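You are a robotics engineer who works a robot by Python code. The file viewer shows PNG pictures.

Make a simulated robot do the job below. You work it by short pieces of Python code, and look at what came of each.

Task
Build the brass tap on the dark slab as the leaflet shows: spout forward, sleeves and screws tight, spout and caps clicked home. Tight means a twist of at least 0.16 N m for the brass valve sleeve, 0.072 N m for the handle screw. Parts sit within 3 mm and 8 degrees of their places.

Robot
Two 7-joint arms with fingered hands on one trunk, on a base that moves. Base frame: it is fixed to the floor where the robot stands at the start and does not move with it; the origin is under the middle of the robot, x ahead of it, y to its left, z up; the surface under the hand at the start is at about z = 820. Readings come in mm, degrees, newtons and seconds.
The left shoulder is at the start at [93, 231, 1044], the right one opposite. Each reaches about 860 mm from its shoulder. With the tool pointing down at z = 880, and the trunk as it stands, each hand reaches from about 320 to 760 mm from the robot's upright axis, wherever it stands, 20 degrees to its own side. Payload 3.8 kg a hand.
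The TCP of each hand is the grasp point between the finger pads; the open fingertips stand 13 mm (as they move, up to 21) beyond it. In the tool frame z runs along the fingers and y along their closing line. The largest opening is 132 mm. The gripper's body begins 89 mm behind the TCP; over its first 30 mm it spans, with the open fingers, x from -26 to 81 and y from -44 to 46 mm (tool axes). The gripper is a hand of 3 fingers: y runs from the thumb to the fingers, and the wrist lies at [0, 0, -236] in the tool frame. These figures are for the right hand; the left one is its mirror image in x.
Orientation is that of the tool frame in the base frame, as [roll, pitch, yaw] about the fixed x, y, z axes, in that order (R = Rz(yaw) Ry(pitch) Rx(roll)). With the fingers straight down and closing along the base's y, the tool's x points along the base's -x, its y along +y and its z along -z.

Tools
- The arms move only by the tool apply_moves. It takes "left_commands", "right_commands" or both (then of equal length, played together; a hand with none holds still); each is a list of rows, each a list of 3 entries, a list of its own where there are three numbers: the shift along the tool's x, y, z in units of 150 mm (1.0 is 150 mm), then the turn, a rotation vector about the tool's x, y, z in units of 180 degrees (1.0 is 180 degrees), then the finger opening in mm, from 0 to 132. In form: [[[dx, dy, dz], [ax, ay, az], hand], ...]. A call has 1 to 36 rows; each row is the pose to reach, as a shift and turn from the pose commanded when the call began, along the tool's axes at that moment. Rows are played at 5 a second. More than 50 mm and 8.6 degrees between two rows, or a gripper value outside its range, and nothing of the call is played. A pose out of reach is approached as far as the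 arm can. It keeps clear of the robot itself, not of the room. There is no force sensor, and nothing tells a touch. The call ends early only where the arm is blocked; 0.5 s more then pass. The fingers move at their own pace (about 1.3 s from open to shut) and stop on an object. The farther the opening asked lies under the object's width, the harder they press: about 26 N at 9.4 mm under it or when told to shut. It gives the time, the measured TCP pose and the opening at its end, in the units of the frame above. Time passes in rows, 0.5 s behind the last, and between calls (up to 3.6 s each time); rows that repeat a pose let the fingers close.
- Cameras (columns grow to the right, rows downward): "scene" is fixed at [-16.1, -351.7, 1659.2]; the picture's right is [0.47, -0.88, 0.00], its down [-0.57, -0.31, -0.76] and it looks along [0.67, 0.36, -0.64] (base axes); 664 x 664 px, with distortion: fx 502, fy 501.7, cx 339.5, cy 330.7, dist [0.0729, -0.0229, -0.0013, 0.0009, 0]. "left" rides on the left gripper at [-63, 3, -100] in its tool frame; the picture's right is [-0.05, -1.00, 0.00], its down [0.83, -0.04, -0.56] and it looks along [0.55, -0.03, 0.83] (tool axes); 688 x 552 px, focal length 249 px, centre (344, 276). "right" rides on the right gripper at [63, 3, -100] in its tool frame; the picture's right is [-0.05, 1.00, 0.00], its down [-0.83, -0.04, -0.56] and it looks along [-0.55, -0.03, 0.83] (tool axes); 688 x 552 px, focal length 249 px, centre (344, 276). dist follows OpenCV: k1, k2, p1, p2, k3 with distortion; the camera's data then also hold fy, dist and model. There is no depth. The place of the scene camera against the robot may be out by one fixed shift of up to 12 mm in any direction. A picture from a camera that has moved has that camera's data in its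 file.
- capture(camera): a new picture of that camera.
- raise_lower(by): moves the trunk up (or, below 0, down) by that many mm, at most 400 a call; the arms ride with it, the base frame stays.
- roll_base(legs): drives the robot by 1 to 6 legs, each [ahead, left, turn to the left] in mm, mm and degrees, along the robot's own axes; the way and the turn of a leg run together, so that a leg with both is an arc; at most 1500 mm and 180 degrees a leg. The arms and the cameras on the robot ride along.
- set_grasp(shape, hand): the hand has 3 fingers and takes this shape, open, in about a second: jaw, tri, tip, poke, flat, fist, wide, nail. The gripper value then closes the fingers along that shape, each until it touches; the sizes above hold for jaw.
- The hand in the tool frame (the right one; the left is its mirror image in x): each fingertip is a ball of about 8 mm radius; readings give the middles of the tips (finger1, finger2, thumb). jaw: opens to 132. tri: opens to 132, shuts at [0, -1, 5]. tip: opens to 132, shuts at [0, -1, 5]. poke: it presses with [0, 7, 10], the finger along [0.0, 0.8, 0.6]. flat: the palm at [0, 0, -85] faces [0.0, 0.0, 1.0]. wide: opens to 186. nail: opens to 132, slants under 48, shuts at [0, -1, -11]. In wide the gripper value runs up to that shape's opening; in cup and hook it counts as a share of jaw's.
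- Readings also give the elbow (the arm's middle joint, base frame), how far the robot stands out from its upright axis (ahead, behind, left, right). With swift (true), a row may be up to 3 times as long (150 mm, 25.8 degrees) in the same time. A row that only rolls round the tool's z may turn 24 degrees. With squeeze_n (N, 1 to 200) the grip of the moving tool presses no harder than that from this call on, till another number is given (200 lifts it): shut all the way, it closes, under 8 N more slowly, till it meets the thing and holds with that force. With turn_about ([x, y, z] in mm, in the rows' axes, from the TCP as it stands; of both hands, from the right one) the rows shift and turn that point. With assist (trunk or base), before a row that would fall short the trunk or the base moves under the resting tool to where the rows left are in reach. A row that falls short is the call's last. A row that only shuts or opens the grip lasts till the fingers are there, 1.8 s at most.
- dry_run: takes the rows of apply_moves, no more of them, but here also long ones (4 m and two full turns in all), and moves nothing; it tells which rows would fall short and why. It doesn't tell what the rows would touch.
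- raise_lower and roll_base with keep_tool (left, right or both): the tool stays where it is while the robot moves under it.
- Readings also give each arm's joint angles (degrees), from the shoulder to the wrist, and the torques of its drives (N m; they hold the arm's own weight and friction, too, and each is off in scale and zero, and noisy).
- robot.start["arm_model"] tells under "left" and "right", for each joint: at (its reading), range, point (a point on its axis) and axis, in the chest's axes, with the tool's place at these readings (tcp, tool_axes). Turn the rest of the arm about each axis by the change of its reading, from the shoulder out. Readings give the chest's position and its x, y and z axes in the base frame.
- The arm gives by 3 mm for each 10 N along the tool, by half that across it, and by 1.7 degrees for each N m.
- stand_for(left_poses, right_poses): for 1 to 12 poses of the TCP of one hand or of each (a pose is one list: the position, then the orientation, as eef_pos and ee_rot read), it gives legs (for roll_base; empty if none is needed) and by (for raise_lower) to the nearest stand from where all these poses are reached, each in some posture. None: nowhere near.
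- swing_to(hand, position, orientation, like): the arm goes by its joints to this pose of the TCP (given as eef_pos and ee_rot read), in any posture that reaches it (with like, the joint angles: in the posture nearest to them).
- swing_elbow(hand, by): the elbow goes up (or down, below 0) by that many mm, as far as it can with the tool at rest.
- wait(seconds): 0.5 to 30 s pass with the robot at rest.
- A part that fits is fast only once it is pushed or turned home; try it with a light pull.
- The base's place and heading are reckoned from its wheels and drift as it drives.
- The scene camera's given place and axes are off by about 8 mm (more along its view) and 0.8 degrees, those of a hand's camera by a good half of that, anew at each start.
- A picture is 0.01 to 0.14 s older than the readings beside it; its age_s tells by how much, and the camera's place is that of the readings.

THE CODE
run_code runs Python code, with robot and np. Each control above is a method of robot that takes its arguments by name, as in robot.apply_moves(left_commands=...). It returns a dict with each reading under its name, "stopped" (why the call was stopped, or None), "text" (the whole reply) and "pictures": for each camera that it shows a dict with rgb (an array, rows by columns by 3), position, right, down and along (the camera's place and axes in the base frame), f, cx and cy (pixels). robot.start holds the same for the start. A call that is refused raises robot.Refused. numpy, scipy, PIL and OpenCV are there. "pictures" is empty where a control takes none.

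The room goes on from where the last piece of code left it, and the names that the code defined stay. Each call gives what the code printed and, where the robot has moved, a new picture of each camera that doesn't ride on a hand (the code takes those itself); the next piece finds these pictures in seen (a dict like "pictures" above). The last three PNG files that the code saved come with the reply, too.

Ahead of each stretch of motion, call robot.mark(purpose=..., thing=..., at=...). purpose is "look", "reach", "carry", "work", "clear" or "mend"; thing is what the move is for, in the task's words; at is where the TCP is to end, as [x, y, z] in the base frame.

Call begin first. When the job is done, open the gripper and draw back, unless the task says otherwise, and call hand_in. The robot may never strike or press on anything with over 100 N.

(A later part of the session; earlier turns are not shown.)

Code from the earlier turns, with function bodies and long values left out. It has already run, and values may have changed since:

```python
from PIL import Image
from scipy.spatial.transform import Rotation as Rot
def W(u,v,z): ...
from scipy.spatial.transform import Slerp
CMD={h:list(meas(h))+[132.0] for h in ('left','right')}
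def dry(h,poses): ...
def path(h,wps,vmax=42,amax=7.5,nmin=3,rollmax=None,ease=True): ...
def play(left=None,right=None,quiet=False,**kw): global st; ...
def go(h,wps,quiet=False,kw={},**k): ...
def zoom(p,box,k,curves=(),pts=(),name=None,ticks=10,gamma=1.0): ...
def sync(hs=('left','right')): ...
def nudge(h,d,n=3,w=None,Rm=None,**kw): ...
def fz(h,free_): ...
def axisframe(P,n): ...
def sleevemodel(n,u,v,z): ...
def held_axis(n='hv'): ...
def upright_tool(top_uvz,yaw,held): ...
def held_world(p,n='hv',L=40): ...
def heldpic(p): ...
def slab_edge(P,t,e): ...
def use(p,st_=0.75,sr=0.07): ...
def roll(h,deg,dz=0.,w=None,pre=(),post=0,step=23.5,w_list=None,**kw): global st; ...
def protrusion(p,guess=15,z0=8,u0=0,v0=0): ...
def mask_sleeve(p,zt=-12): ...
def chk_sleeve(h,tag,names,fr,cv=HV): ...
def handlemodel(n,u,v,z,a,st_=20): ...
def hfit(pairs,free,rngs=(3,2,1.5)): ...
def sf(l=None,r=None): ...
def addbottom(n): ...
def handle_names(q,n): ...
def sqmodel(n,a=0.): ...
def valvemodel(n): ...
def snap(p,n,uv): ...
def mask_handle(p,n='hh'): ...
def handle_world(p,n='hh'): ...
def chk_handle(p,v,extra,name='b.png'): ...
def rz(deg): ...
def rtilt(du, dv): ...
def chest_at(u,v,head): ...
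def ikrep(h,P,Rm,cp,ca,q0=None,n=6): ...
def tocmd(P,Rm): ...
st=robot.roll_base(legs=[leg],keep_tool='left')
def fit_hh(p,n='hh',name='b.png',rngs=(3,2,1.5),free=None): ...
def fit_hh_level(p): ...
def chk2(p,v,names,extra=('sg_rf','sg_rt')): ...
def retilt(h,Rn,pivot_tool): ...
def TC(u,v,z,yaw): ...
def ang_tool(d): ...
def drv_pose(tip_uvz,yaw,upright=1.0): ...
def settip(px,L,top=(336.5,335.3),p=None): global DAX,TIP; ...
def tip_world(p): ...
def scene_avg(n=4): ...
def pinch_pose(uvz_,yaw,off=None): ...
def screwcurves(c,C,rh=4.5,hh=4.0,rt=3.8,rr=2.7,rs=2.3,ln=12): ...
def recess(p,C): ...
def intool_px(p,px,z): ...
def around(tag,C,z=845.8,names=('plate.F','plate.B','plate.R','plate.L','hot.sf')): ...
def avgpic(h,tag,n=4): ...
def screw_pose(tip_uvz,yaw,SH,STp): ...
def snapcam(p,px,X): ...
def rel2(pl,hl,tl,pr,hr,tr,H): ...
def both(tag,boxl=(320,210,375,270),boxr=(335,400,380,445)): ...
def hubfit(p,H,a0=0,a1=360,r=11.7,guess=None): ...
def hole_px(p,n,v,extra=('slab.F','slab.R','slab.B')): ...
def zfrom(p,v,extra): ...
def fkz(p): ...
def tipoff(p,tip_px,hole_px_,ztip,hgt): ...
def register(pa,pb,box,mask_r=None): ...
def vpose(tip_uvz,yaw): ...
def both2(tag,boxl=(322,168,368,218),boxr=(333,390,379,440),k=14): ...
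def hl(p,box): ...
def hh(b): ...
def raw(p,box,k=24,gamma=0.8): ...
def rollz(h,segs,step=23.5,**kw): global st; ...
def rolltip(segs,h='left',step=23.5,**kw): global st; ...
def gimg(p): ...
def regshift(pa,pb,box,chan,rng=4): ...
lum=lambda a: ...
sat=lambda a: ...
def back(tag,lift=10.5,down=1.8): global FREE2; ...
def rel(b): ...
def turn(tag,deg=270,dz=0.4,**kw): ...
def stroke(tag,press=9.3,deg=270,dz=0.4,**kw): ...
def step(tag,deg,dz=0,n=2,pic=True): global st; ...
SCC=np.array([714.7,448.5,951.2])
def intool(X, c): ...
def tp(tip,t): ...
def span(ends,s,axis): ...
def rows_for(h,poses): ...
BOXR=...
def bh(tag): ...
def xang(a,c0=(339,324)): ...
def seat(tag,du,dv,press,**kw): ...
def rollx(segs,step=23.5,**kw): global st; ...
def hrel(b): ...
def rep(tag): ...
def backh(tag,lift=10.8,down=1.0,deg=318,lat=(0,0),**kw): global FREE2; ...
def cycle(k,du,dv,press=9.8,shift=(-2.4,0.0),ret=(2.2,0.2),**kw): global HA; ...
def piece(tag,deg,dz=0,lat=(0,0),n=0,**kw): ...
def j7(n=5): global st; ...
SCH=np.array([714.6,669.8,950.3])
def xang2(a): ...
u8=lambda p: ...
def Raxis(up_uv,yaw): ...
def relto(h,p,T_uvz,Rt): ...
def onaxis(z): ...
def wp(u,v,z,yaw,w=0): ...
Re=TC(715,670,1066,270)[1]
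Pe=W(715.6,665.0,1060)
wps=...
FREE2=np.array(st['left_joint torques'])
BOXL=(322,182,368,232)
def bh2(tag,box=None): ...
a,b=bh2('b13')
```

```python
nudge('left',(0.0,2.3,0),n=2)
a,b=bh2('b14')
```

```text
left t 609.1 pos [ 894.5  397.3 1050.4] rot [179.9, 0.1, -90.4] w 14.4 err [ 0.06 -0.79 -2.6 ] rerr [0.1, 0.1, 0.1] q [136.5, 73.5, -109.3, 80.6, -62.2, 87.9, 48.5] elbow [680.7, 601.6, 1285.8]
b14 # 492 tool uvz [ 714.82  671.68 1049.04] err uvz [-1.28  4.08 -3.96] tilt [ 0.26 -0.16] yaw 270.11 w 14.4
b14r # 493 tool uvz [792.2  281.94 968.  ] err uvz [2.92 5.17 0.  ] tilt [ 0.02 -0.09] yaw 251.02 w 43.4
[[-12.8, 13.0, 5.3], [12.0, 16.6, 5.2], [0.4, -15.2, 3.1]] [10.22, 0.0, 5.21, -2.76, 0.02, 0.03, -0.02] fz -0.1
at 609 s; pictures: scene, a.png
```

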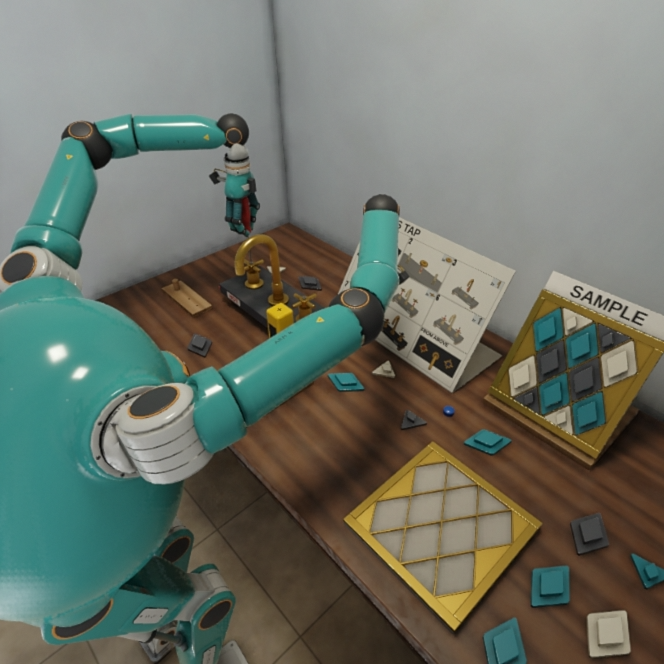

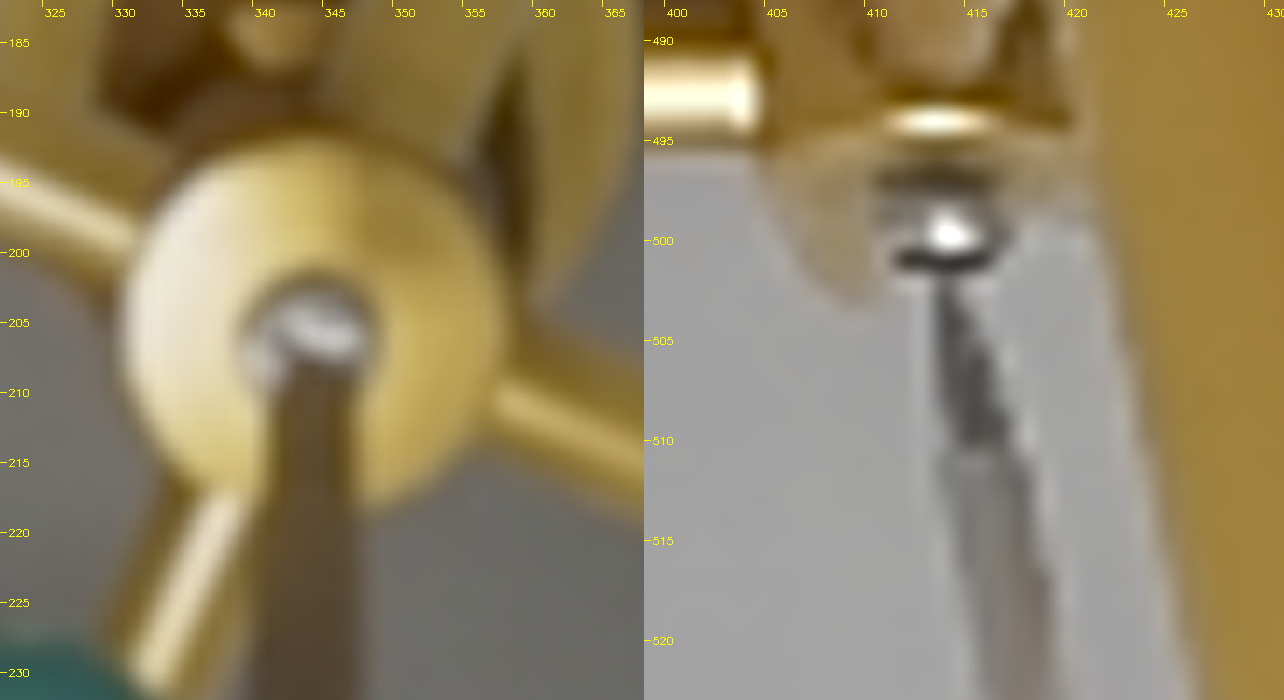

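```python
nudge('left',(-0.3,0.3,-10),n=4)
a,b=bh2('b15')
```

```text
left t 610.1 pos [ 893.5  397.2 1045.8] rot [-179.9, -0.2, -90.5] w 14.7 err [-0.75 -1.27  2.8 ] rerr [-0.2, -0.1, 0.0] q [136.0, 73.9, -109.2, 81.3, -62.5, 87.0, 48.7] elbow [679.7, 605.7, 1286.0]
b15 # 494 tool uvz [ 713.97  671.36 1046.66] err uvz [-1.83  3.46  3.66] tilt [-0.26  0.15] yaw 270.03 w 14.7
b15r # 495 tool uvz [791.01 281.59 967.64] err uvz [ 1.73  4.81 -0.36] tilt [-0.08 -0.13] yaw 250.93 w 43.4
[[-12.8, 13.0, 5.3], [12.0, 16.6, 5.2], [0.4, -15.2, 3.1]] [5.32, -0.49, 1.76, -0.68, -0.21, 0.03, 0.09] fz -11.2
at 610 s; pictures: scene, a.png
```

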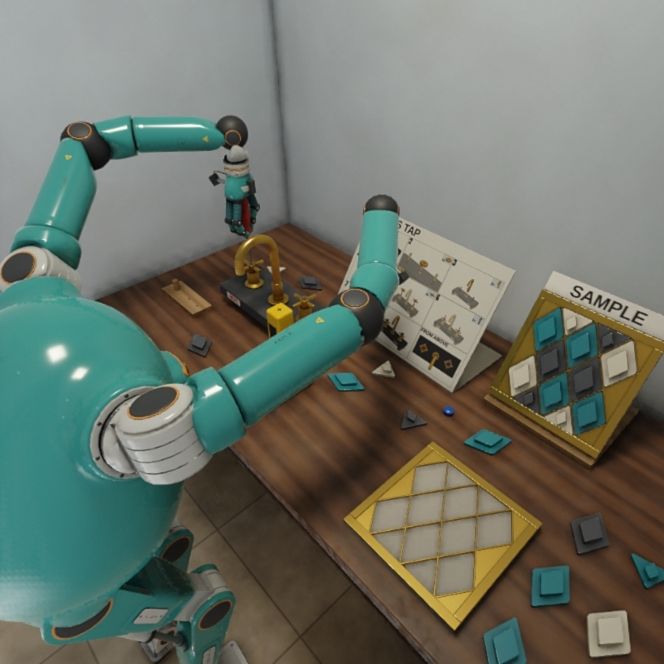

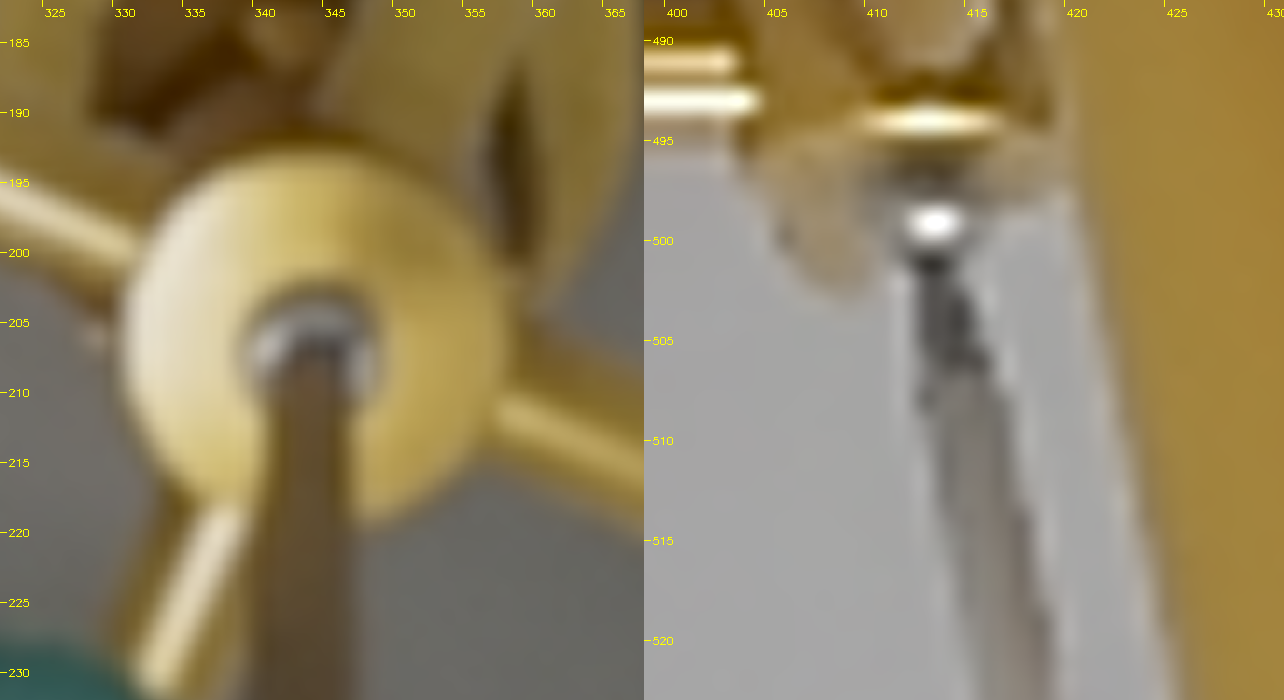

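```python
a15=a
rollx([(0,11,4),(47,0,3)])
print('fz',fz('left',FREE2),st['left_joint torques'])
a,b=bh2('b16')
Image.fromarray(np.hstack([zoom(a15,(260,220,420,480),3,gamma=0.6),zoom(a,(260,220,420,480),3,gamma=0.6)])).save('b.png')
```

```text
left t 612.0 pos [ 894.4  395.1 1045.9] rot [-179.6, 0.1, -137.4] w 15.6 err [ 0.15 -3.37 13.9 ] rerr [-0.23, -0.34, 0.1] q [134.5, 74.2, -106.1, 81.3, -63.9, 88.0, 2.6] elbow [681.1, 605.8, 1272.5]
fz -23.110054412222144 [-0.11, -1.9, -1.65, 1.5, 0.26, -0.08, -0.01]
b16 # 496 tool uvz [ 715.04  670.24 1044.06] err uvz [-0.76  2.34 12.06] tilt [-0.51  0.09] yaw 223.26 w 15.6
b16r # 497 tool uvz [790.68 280.13 968.79] err uvz [1.39 3.36 0.79] tilt [-0.14 -0.17] yaw 250.96 w 43.4
[[-12.2, 13.3, 4.5], [12.1, 15.3, 5.5], [0.4, -15.2, 3.1]] [-0.11, -1.9, -1.65, 1.5, 0.26, -0.08, -0.01] fz -23.1
at 612 s; pictures: scene, a.png, b.png
```

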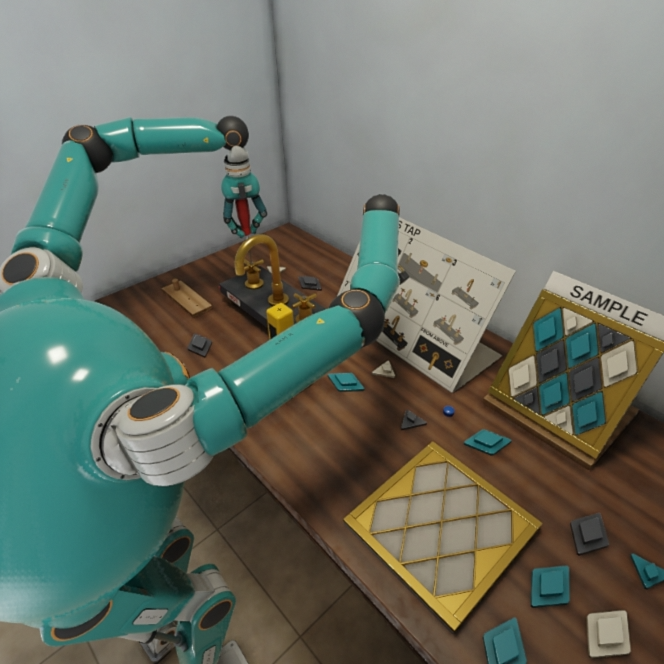

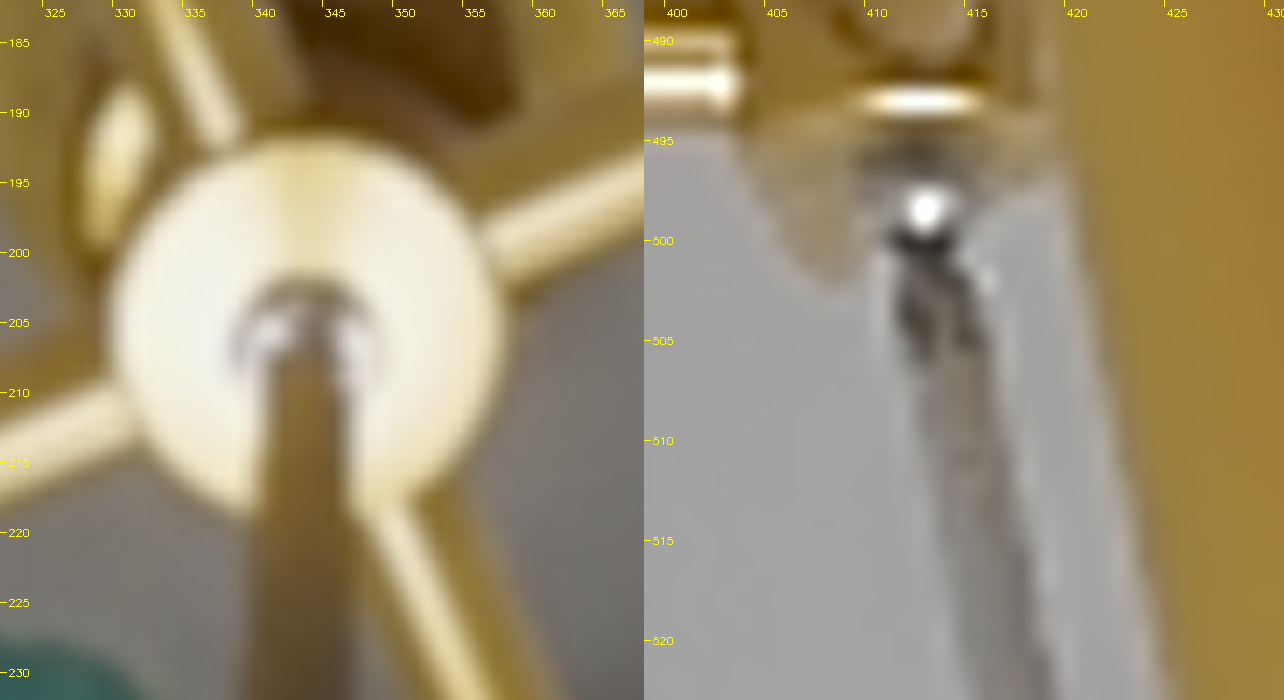

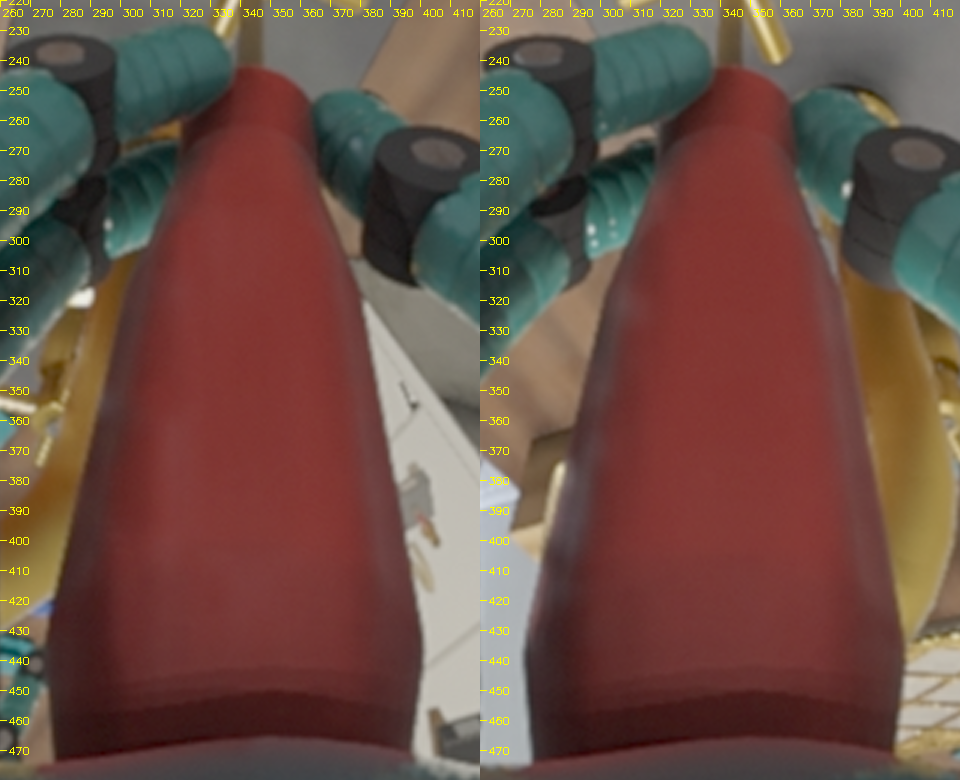

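```python
a16=a
rollx([(0,9.5,4),(94,0,4)])
print('fz',fz('left',FREE2),st['left_joint torques'])
a,b=bh2('b17')
Image.fromarray(np.hstack([zoom(a16,(260,220,420,480),3,gamma=0.6),zoom(a,(260,220,420,480),3,gamma=0.6)])).save('b.png')
```

```text
left t 614.0 pos [ 891.6  394.2 1045.1] rot [179.7, 1.0, 128.4] w 15.8 err [-2.65 -4.27 22.6 ] rerr [-0.6, -0.86, -0.09] q [127.6, 75.3, -95.8, 82.1, -68.2, 90.9, -89.6] elbow [687.2, 615.7, 1257.3]
fz -35.46907360439127 [-5.85, -2.56, -6.28, 2.19, -0.29, 0.08, -0.08]
b17 # 498 tool uvz [ 713.46  667.28 1043.71] err uvz [-2.34 -0.62 21.21] tilt [-0.93  0.4 ] yaw 129.03 w 15.8
b17r # 499 tool uvz [788.8  280.43 969.47] err uvz [-0.48  3.65  1.47] tilt [-0.06 -0.06] yaw 251.03 w 43.4
[[-12.2, 13.3, 4.5], [11.0, 14.6, 4.1], [0.4, -15.2, 3.1]] [-5.85, -2.56, -6.28, 2.19, -0.29, 0.08, -0.08] fz -35.5
at 614 s; pictures: scene, a.png, b.png
```

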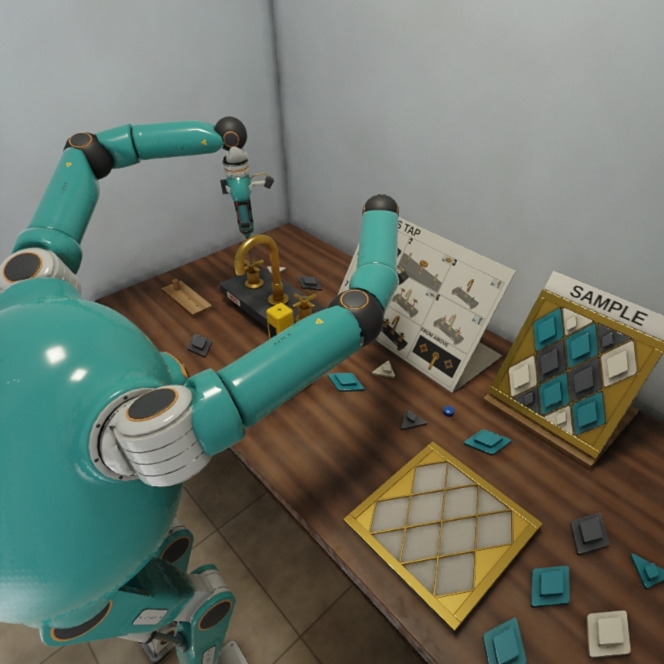

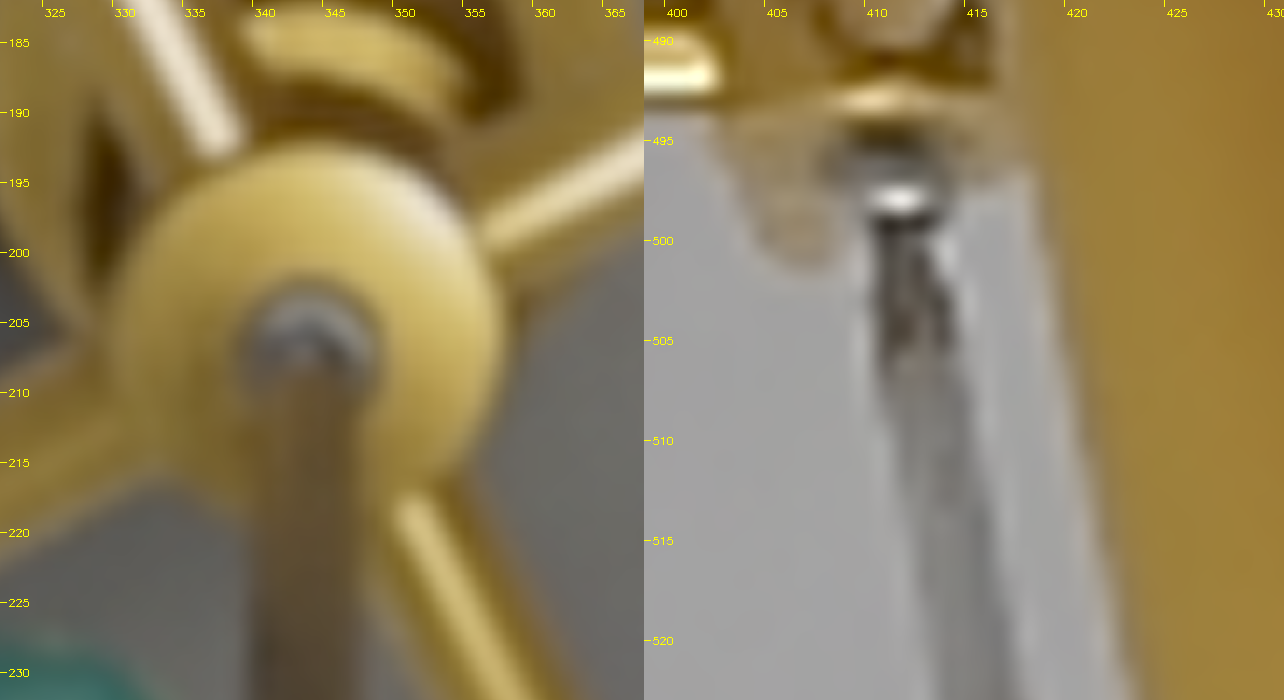

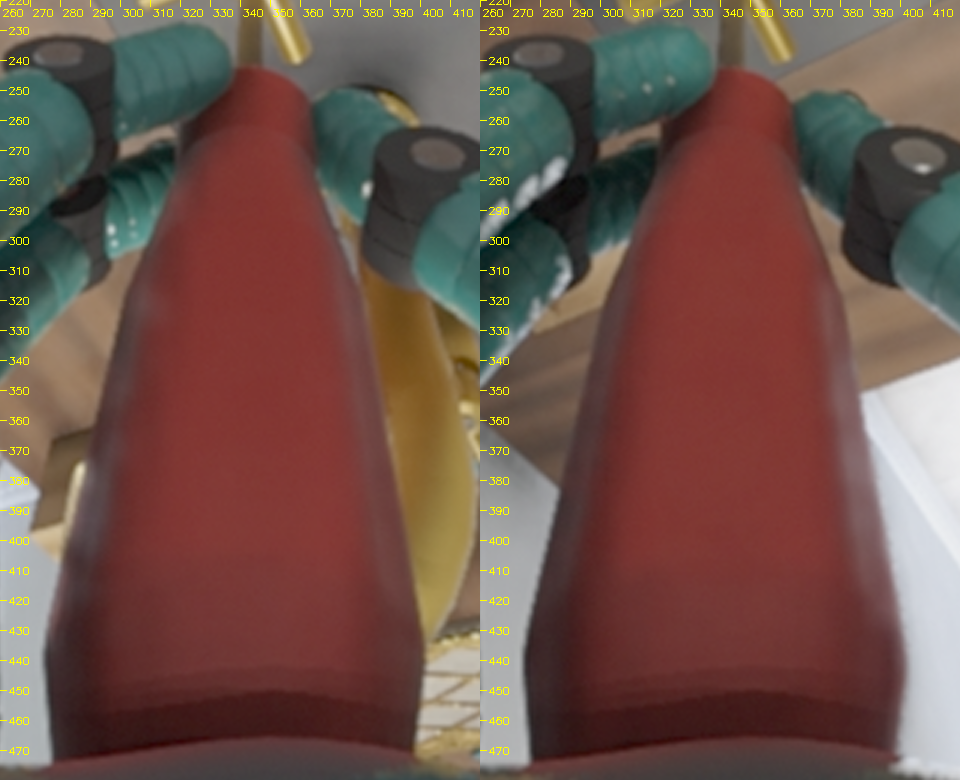

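```python
j7(4)
a17=a
def edges(p,rows=(330,360,390,420,440,460)):
    im=np.asarray(p['rgb']).astype(float);red=(im[...,0]-0.5*(im[...,1]+im[...,2]))/(im.sum(2)+30)
    return im
Image.fromarray(np.hstack([zoom(x,(265,380,410,480),4,gamma=0.55) for x in (a15,a16,a17)])).save('b.png')
```

```text
J7 [-0.08, -0.01, -0.05, -0.02, -0.04] mean -0.040 fz [-35.5 -34.8 -34.5 -34.8 -34.7]
at 616 s; pictures: scene, b.png
```

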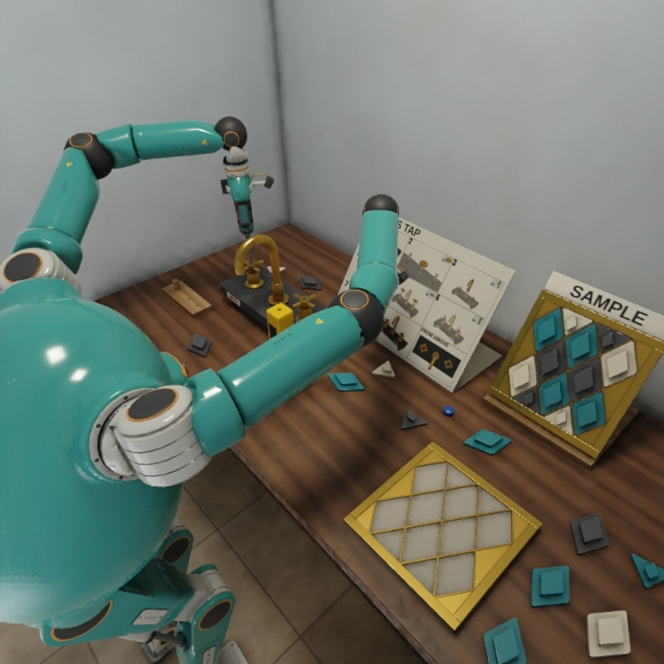

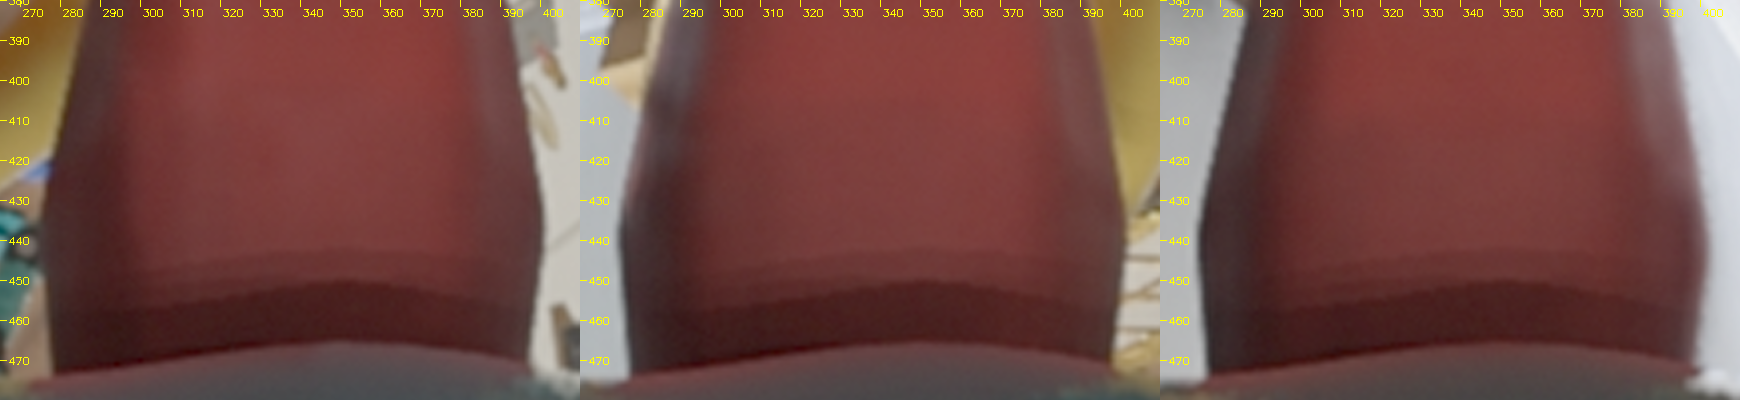

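```python
rollx([(0,3,2),(68,0,3)])
print('fz',fz('left',FREE2),st['left_joint torques'])
a,b=bh2('b18')
Image.fromarray(np.hstack([zoom(x,(265,380,410,480),4,gamma=0.55) for x in (a16,a17,a)])).save('b.png')
```

```text
left t 617.2 pos [ 893.1  394.3 1046.7] rot [179.8, 0.9, 111.4] w 14.8 err [-1.15 -4.17 27.2 ] rerr [-0.94, -0.14, 50.91] q [126.2, 75.4, -92.9, 81.9, -69.1, 92.5, -106.3] elbow [690.3, 617.3, 1253.5]
STOPPED stopped in row 4 (left hand): the arm was blocked; the commanded pose is now the measured one
t: 617.2
left_eef_pos: [893.1, 394.3, 1046.7]
left_ee_rot: [179.8, 0.9, 111.4]
left_width: 14.8
left_shape: jaw
left_fingertips: [[-11.9, 11.9, 4.4], [11.8, 15.3, 5.4], [0.4, -16.1, 3.7]]
left_joint angles: [126.2, 75.4, -92.9, 81.9, -69.1, 92.5, -106.3]
left_joint torques: [9.11, 0.48, 4.13, -1.56, -0.46, -0.18, 0.13]
left_elbow: [690.3, 617.3, 1253.5]
right_eef_pos: [835.1, 4.1, 969.5]
right_ee_rot: [-179.9, 0.1, -109.5]
right_width: 43.4
right_shape: jaw
right_fingertips: [[12.3, 30.1, 5.3], [-11.4, 29.4, 5.1], [0.0, -31.4, 3.9]]
right_joint angles: [112.7, 32.7, -68.9, 50.1, 90.1, -97.6, -138.6]
right_joint torques: [18.02, 4.13, 4.19, -0.21, 0.05, -0.13, 0.09]
right_elbow: [551.7, -80.3, 1166.5]
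left joints allow a turn about the tool's z of: [60.0, -290.0]
trunk travel left (down, up): [-420.0, 61.0]
robot x, y, heading: [269.0, 294.5, -19.7]
stands out: [701.0, 280.0, 522.0, 323.0]
chest position: [292.7, 285.7, 1122.5]
chest axes: [[0.8774, -0.321, -0.3566], [0.3436, 0.9391, 0.0001], [0.3348, -0.1226, 0.9343]]
stopped in row 4 (left hand): the arm was blocked; the commanded pose is now the measured one
fz -2.915832286248538 [9.11, 0.48, 4.13, -1.56, -0.46, -0.18, 0.13]
b18 # 500 tool uvz [ 715.76  669.31 1047.15] err uvz [-0.04  1.41 27.65] tilt [-0.68  0.56] yaw 111.95 w 14.8
b18r # 501 tool uvz [791.63 281.45 969.67] err uvz [2.35 4.67 1.67] tilt [-0.15 -0.06] yaw 250.97 w 43.4
[[-11.9, 11.9, 4.4], [11.8, 15.3, 5.4], [0.4, -16.1, 3.7]] [9.11, 0.48, 4.13, -1.56, -0.46, -0.18, 0.13] fz -2.9
at 617 s; pictures: scene, a.png, b.png
```

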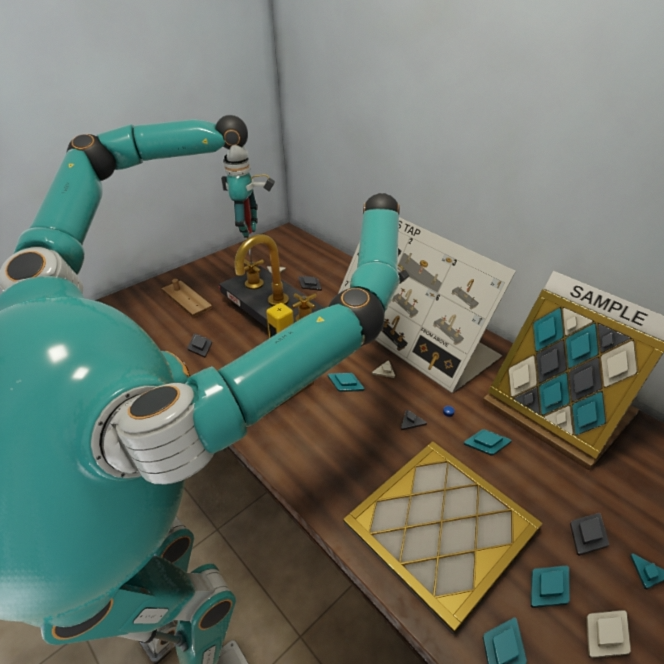

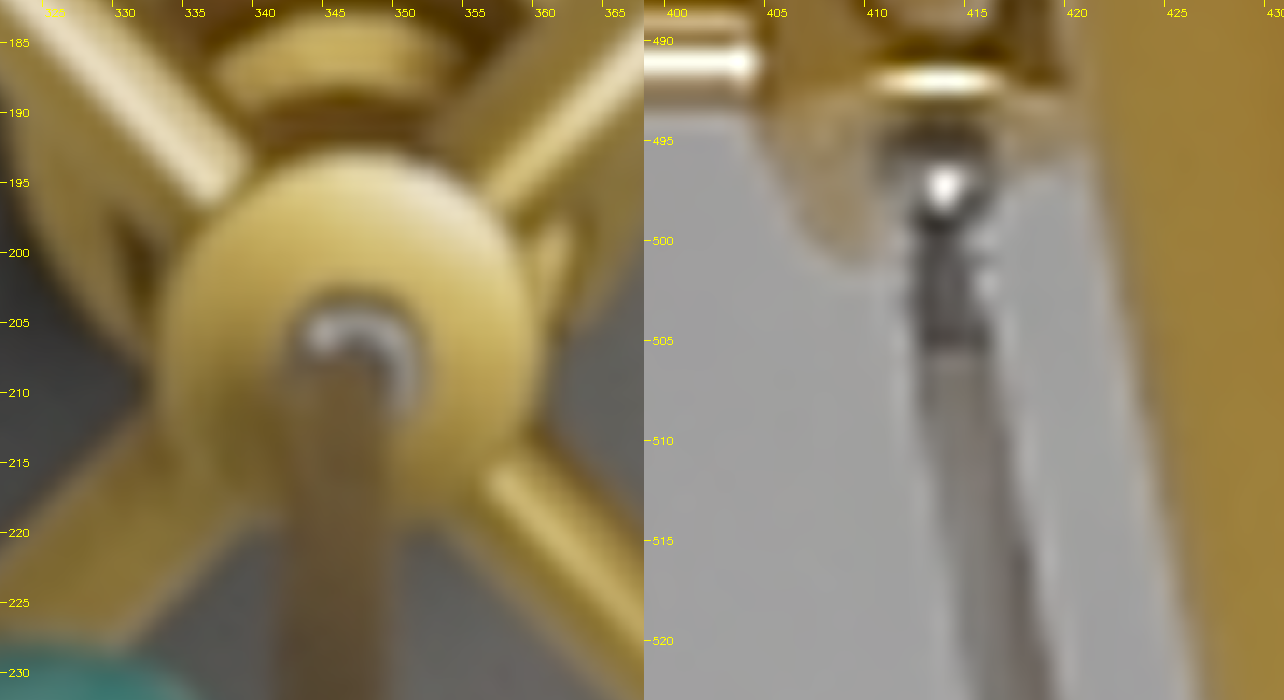

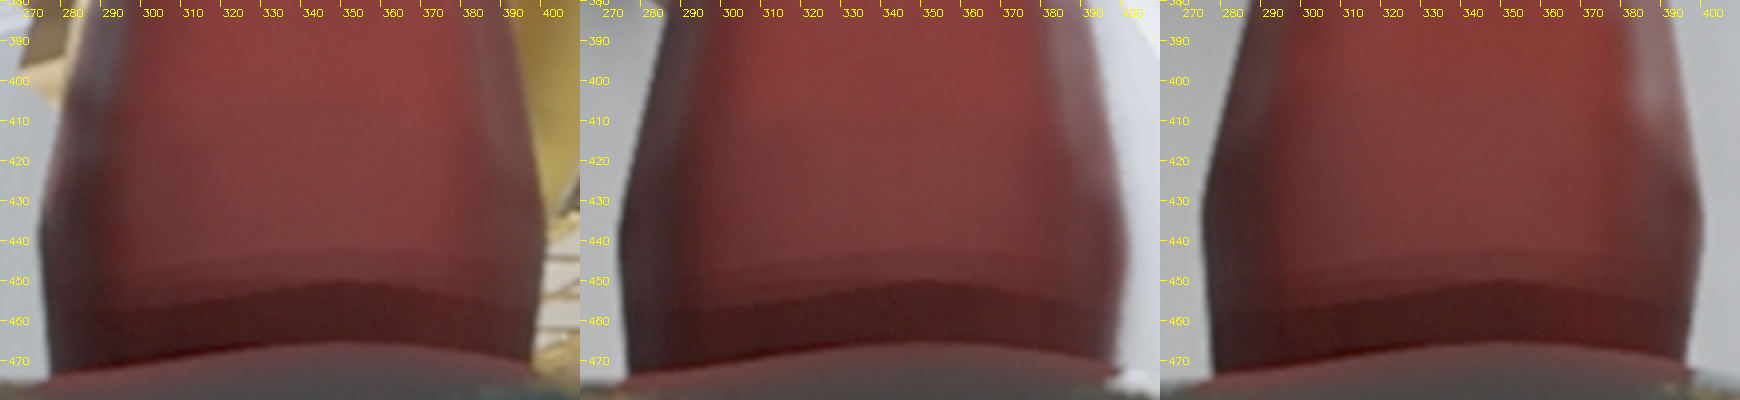

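```python
Pold=CMD['left'][0]+[0,0,3.4];Rold=CMD['left'][1]@Rot.from_euler('z',-51,degrees=True).as_matrix()
sync(('left',));P0,R0,_=CMD['left']
print(Pold,P0,np.degrees(Rot.from_matrix(Rold@R0.T).as_rotvec()))
Sl=Slerp([0,1],Rot.from_matrix([R0,Rold]))
rows=[(P0+(Pold-P0)*t,Sl(t).as_matrix(),0) for t in (0.15,0.45,0.75,0.95,1)]
rows+=[(Pold,Rold@Rot.from_euler('z',d,degrees=True).as_matrix(),0) for d in (15,35,56)]
play(left=rows)
print('fz',fz('left',FREE2),st['left_joint torques'])
a,b=bh2('b19')
```

```text
[ 894.25  398.47 1022.9 ] [ 893.1  394.3 1046.7] [0.76 0.52 0.09]
t: 619.2
left_eef_pos: [896.8, 394.7, 1046.7]
left_ee_rot: [-179.7, 0.9, 92.7]
left_width: 14.7
left_shape: jaw
left_fingertips: [[-12.0, 10.6, 4.1], [12.6, 13.3, 5.3], [0.4, -16.1, 3.7]]
left_joint angles: [125.9, 75.1, -91.6, 80.6, -68.9, 93.9, -125.6]
left_joint torques: [8.12, 0.47, 3.81, -1.89, -0.45, -0.48, 0.08]
left_elbow: [690.6, 612.1, 1251.2]
right_eef_pos: [835.9, 4.8, 967.5]
right_ee_rot: [-179.9, 0.1, -109.5]
right_width: 43.4
right_shape: jaw
right_fingertips: [[12.3, 30.1, 5.3], [-11.4, 29.4, 5.1], [0.0, -31.4, 3.9]]
right_joint angles: [113.1, 33.0, -68.8, 50.7, 90.1, -97.8, -138.2]
right_joint torques: [18.24, 4.37, 4.21, -0.11, 0.04, -0.16, 0.06]
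right_elbow: [552.8, -79.6, 1163.9]
left joints allow a turn about the tool's z of: [40.0, -310.0]
trunk travel left (down, up): [-418.0, 64.0]
robot x, y, heading: [269.1, 294.5, -19.7]
stands out: [702.0, 280.0, 520.0, 324.0]
chest position: [293.1, 284.6, 1119.9]
chest axes: [[0.8748, -0.32, -0.3639], [0.3436, 0.9391, 0.0001], [0.3417, -0.1251, 0.9314]]
stopped in row 8 (left hand): the arm was blocked; the commanded pose is now the measured one
left t 619.2 pos [ 896.8  394.7 1046.7] rot [-179.7, 0.9, 92.7] w 14.7 err [ 2.55 -3.77 23.8 ] rerr [-0.8, 0.54, 37.2] q [125.9, 75.1, -91.6, 80.6, -68.9, 93.9, -125.6] elbow [690.6, 612.1, 1251.2]
STOPPED stopped in row 8 (left hand): the arm was blocked; the commanded pose is now the measured one
fz -4.517463647381041 [8.12, 0.47, 3.81, -1.89, -0.45, -0.48, 0.08]
b19 # 502 tool uvz [ 717.36  670.16 1045.58] err uvz [ 1.56  2.26 22.68] tilt [0.   0.84] yaw 93.15 w 14.7
b19r # 503 tool uvz [791.4  281.03 967.67] err uvz [ 2.12  4.26 -0.33] tilt [-0.09 -0.15] yaw 250.99 w 43.4
[[-12.0, 10.6, 4.1], [12.6, 13.3, 5.3], [0.4, -16.1, 3.7]] [8.12, 0.47, 3.81, -1.89, -0.45, -0.48, 0.08] fz -4.5
at 619 s; pictures: scene, a.png
```

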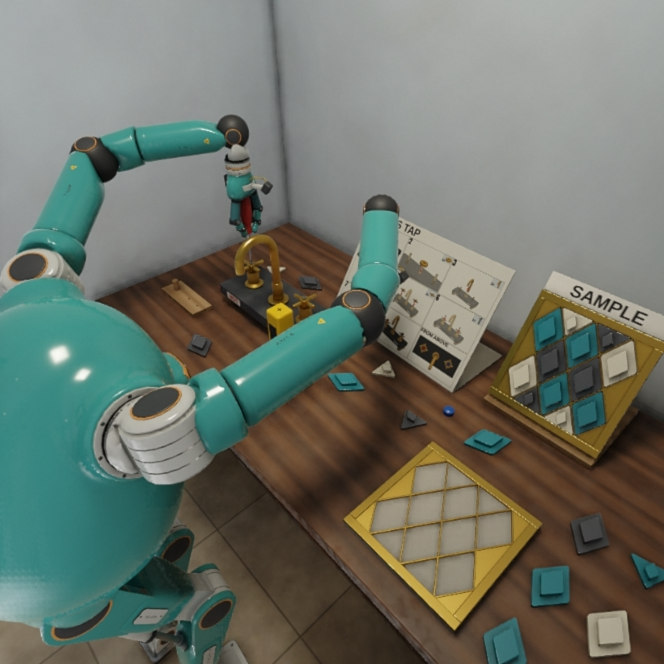

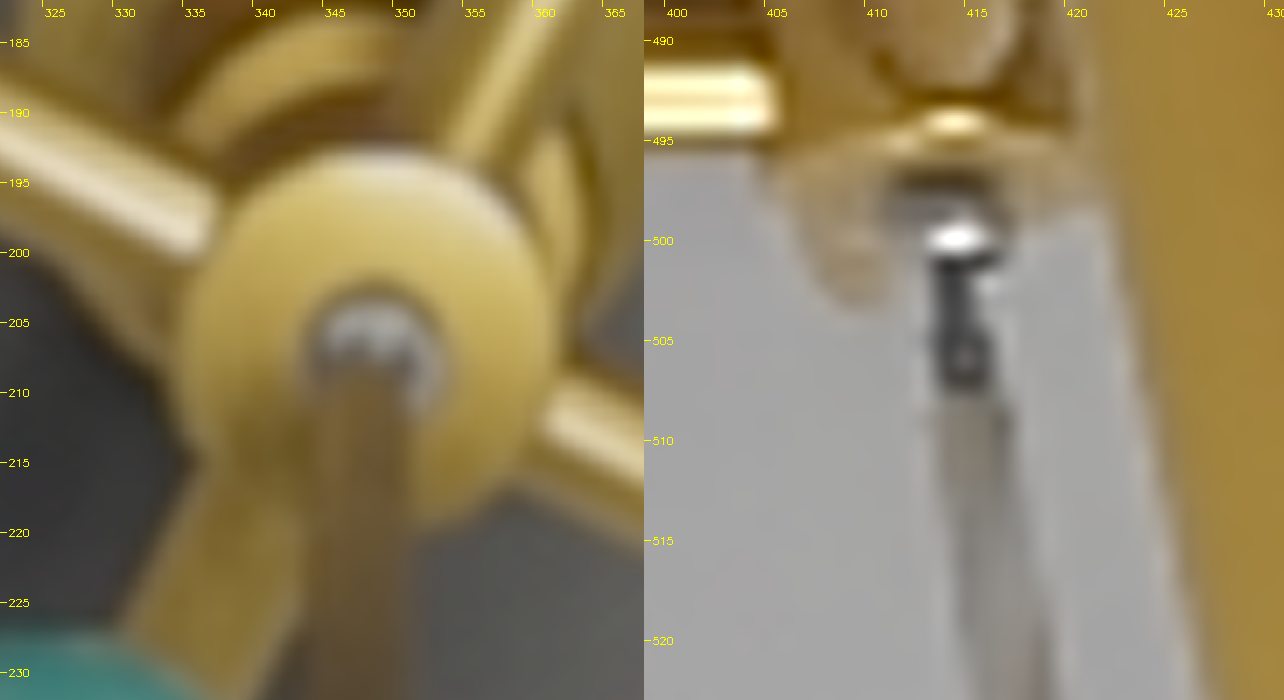

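```python
sync(('left',));P0,R0,_=CMD['left']
Pe=W(711.3,444.8,1060);Re=TC(715,448,1060,250)[1]
robot.mark(purpose='carry',thing='red screwdriver to the cold handle screw',at=[float(x) for x in Pe])
wps=[(P0+[0,0,22],R0,0),(W(690,664,1082),TC(0,0,0,104)[1],0),wp(575,645,1088,135),wp(500,545,1088,170),wp(560,455,1086,200),(W(680,445,1076),TC(0,0,0,240)[1],0),(Pe,Re,0)]
PL=path('left',wps,vmax=36);print(len(PL),dry('left',PL))
play(left=PL)
FREE2=np.array(st['left_joint torques'])
BOXC=(420,398,460,438)
a,b=bh2('b20',BOXC)
```

```text
22 every row is in reach
left fingertips at the last pose, as now bent (base frame): [[811.0, 204.0, 1051.0], [800.0, 183.0, 1050.0], [832.0, 184.0, 1051.0]]
left t 624.1 pos [ 816.1  187.7 1054. ] rot [-179.5, 0.4, -110.9] w 14.5 err [-1.26 -1.29 -6.  ] rerr [0.2, -0.61, -0.4] q [141.8, 47.4, -108.3, 76.8, -53.6, 82.5, 48.5] elbow [687.9, 459.9, 1309.3]
b20 # 504 tool uvz [ 712.02  448.35 1054.49] err uvz [ 0.72  3.55 -5.51] tilt [-0.57 -0.3 ] yaw 249.63 w 14.5
b20r # 505 tool uvz [791.95 282.77 964.87] err uvz [ 2.66  6.   -3.13] tilt [0.01 0.02] yaw 250.92 w 43.4
Traceback (most recent call last):
  File "code353", line 9, in <module>
    a,b=bh2('b20',BOXC)
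        ~~~^^^^^^^^^^^^
  File "code345", line 3, in bh2
    Image.fromarray(np.hstack([zoom(a,BOXL,14,gamma=0.7,ticks=5),zoom(b,box or BOXR,20,gamma=0.7,ticks=5)])).save('a.png');print(st['left_fingertips'],st['left_joint torques'],'fz',round(fz('left',FREE2),1));return a,b
                    ~~~~~~~~~^^^^^^^^^^^^^^^^^^^^^^^^^^^^^^^^^^^^^^^^^^^^^^^^^^^^^^^^^^^^^^^^^^^^^^^^^^^^^^
ValueError: all the input array dimensions except for the concatenation axis must match exactly, but along dimension 0, the array at index 0 has size 700 and the array at index 1 has size 800
at 624 s; pictures: scene
```

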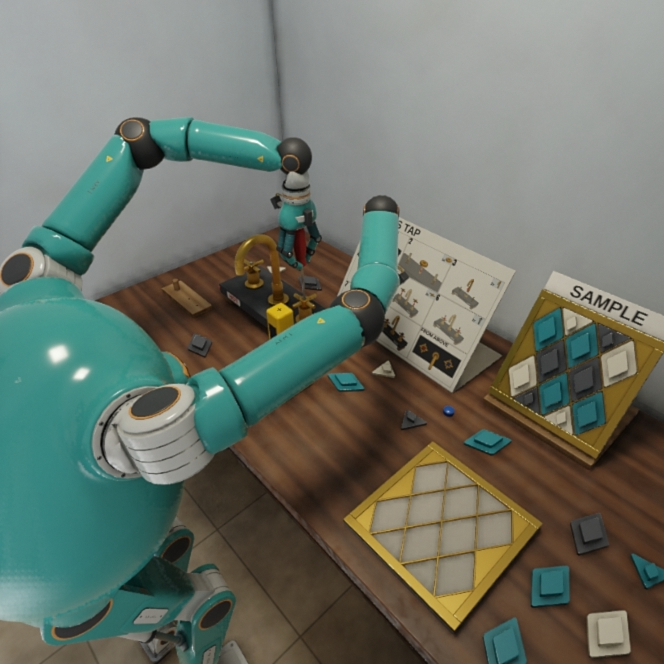

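```python
BOXC=(424,403,459,438)
a,b=bh2('b20',BOXC)
zoom(a,(260,190,420,490),3,gamma=0.6,name='b.png');
```

```text
b20 # 506 tool uvz [ 712.02  448.35 1054.49] err uvz [ 0.72  3.55 -5.51] tilt [-0.57 -0.3 ] yaw 249.63 w 14.5
b20r # 507 tool uvz [791.95 282.77 964.87] err uvz [ 2.66  6.   -3.13] tilt [0.01 0.02] yaw 250.92 w 43.4
[[-11.3, 12.7, 5.0], [11.9, 15.0, 5.4], [-0.3, -14.4, 3.9]] [12.42, 2.42, 4.66, -3.14, -0.12, 0.0, 0.02] fz 0.0
at 624 s; pictures: a.png, b.png
```

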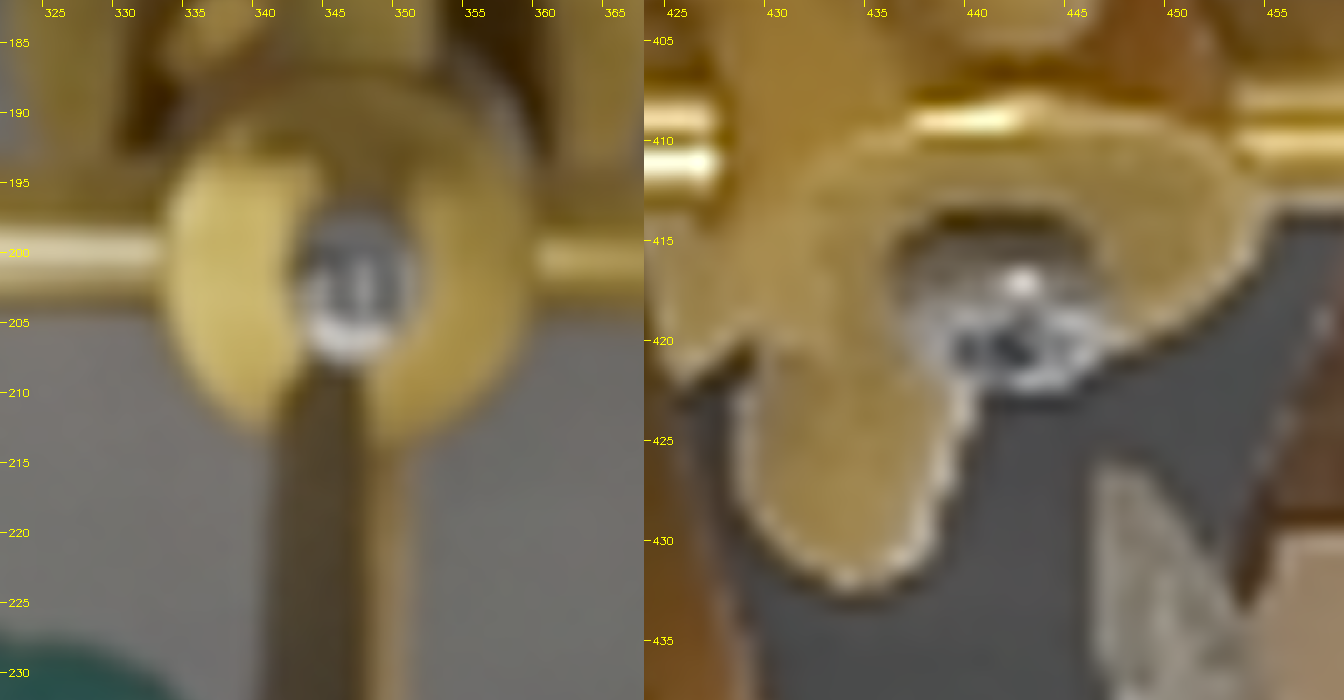

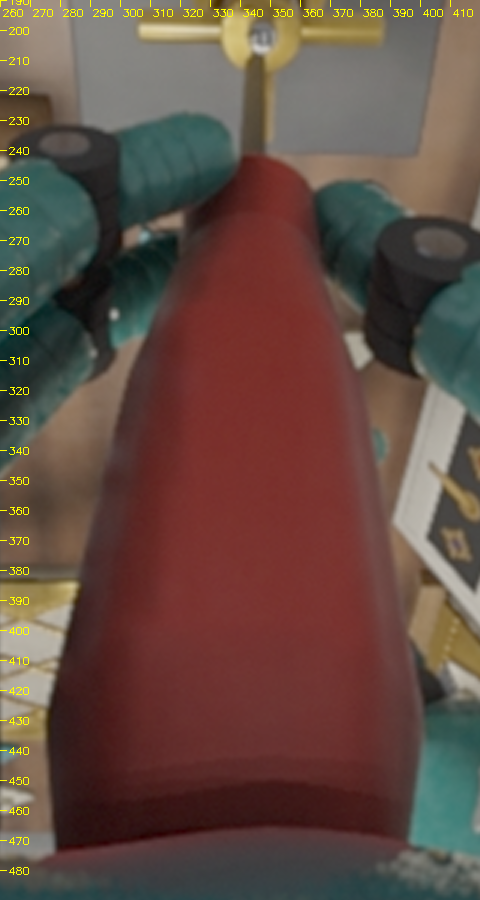

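```python
X=rel2(a,(347.4,203.0),(345.3,208.6),b,(442.4,420.3),(447.8,426.2),SCC)[0]
b20=b;a20=a
d=SCC-X;print(d)
robot.mark(purpose='work',thing='cold handle screw',at=[float(x) for x in CMD['left'][0]+W(d[0],d[1],d[2]-3)])
nudge('left',(d[0],d[1],d[2]+2.5),n=3)
a,b=bh2('b21',BOXC)
```

```text
shifts [-0.75 -0.86  0.24] [-1.13 -0.08  0.59] tip-hole [-1.88 -2.83  6.26] miss [0.1, 0.1]
[ 1.88  2.83 -6.26]
left t 625.1 pos [ 819.9  188.5 1051.2] rot [-179.5, 0.4, -111.0] w 14.5 err [-0.16 -2.56 -5.04] rerr [0.2, -0.61, -0.5] q [141.2, 47.4, -108.4, 76.6, -54.0, 82.2, 48.1] elbow [692.0, 456.7, 1308.9]
b21 # 508 tool uvz [ 713.85  451.58 1049.43] err uvz [ 0.67  3.94 -6.81] tilt [-0.6  -0.36] yaw 249.46 w 14.5
b21r # 509 tool uvz [791.95 282.57 964.99] err uvz [ 2.67  5.8  -3.01] tilt [0.   0.01] yaw 250.91 w 43.4
[[-11.3, 12.7, 5.0], [11.9, 15.0, 5.4], [-0.3, -14.4, 3.9]] [12.11, 2.62, 4.5, -3.36, -0.03, 0.02, 0.01] fz -0.3
at 625 s; pictures: scene, a.png
```

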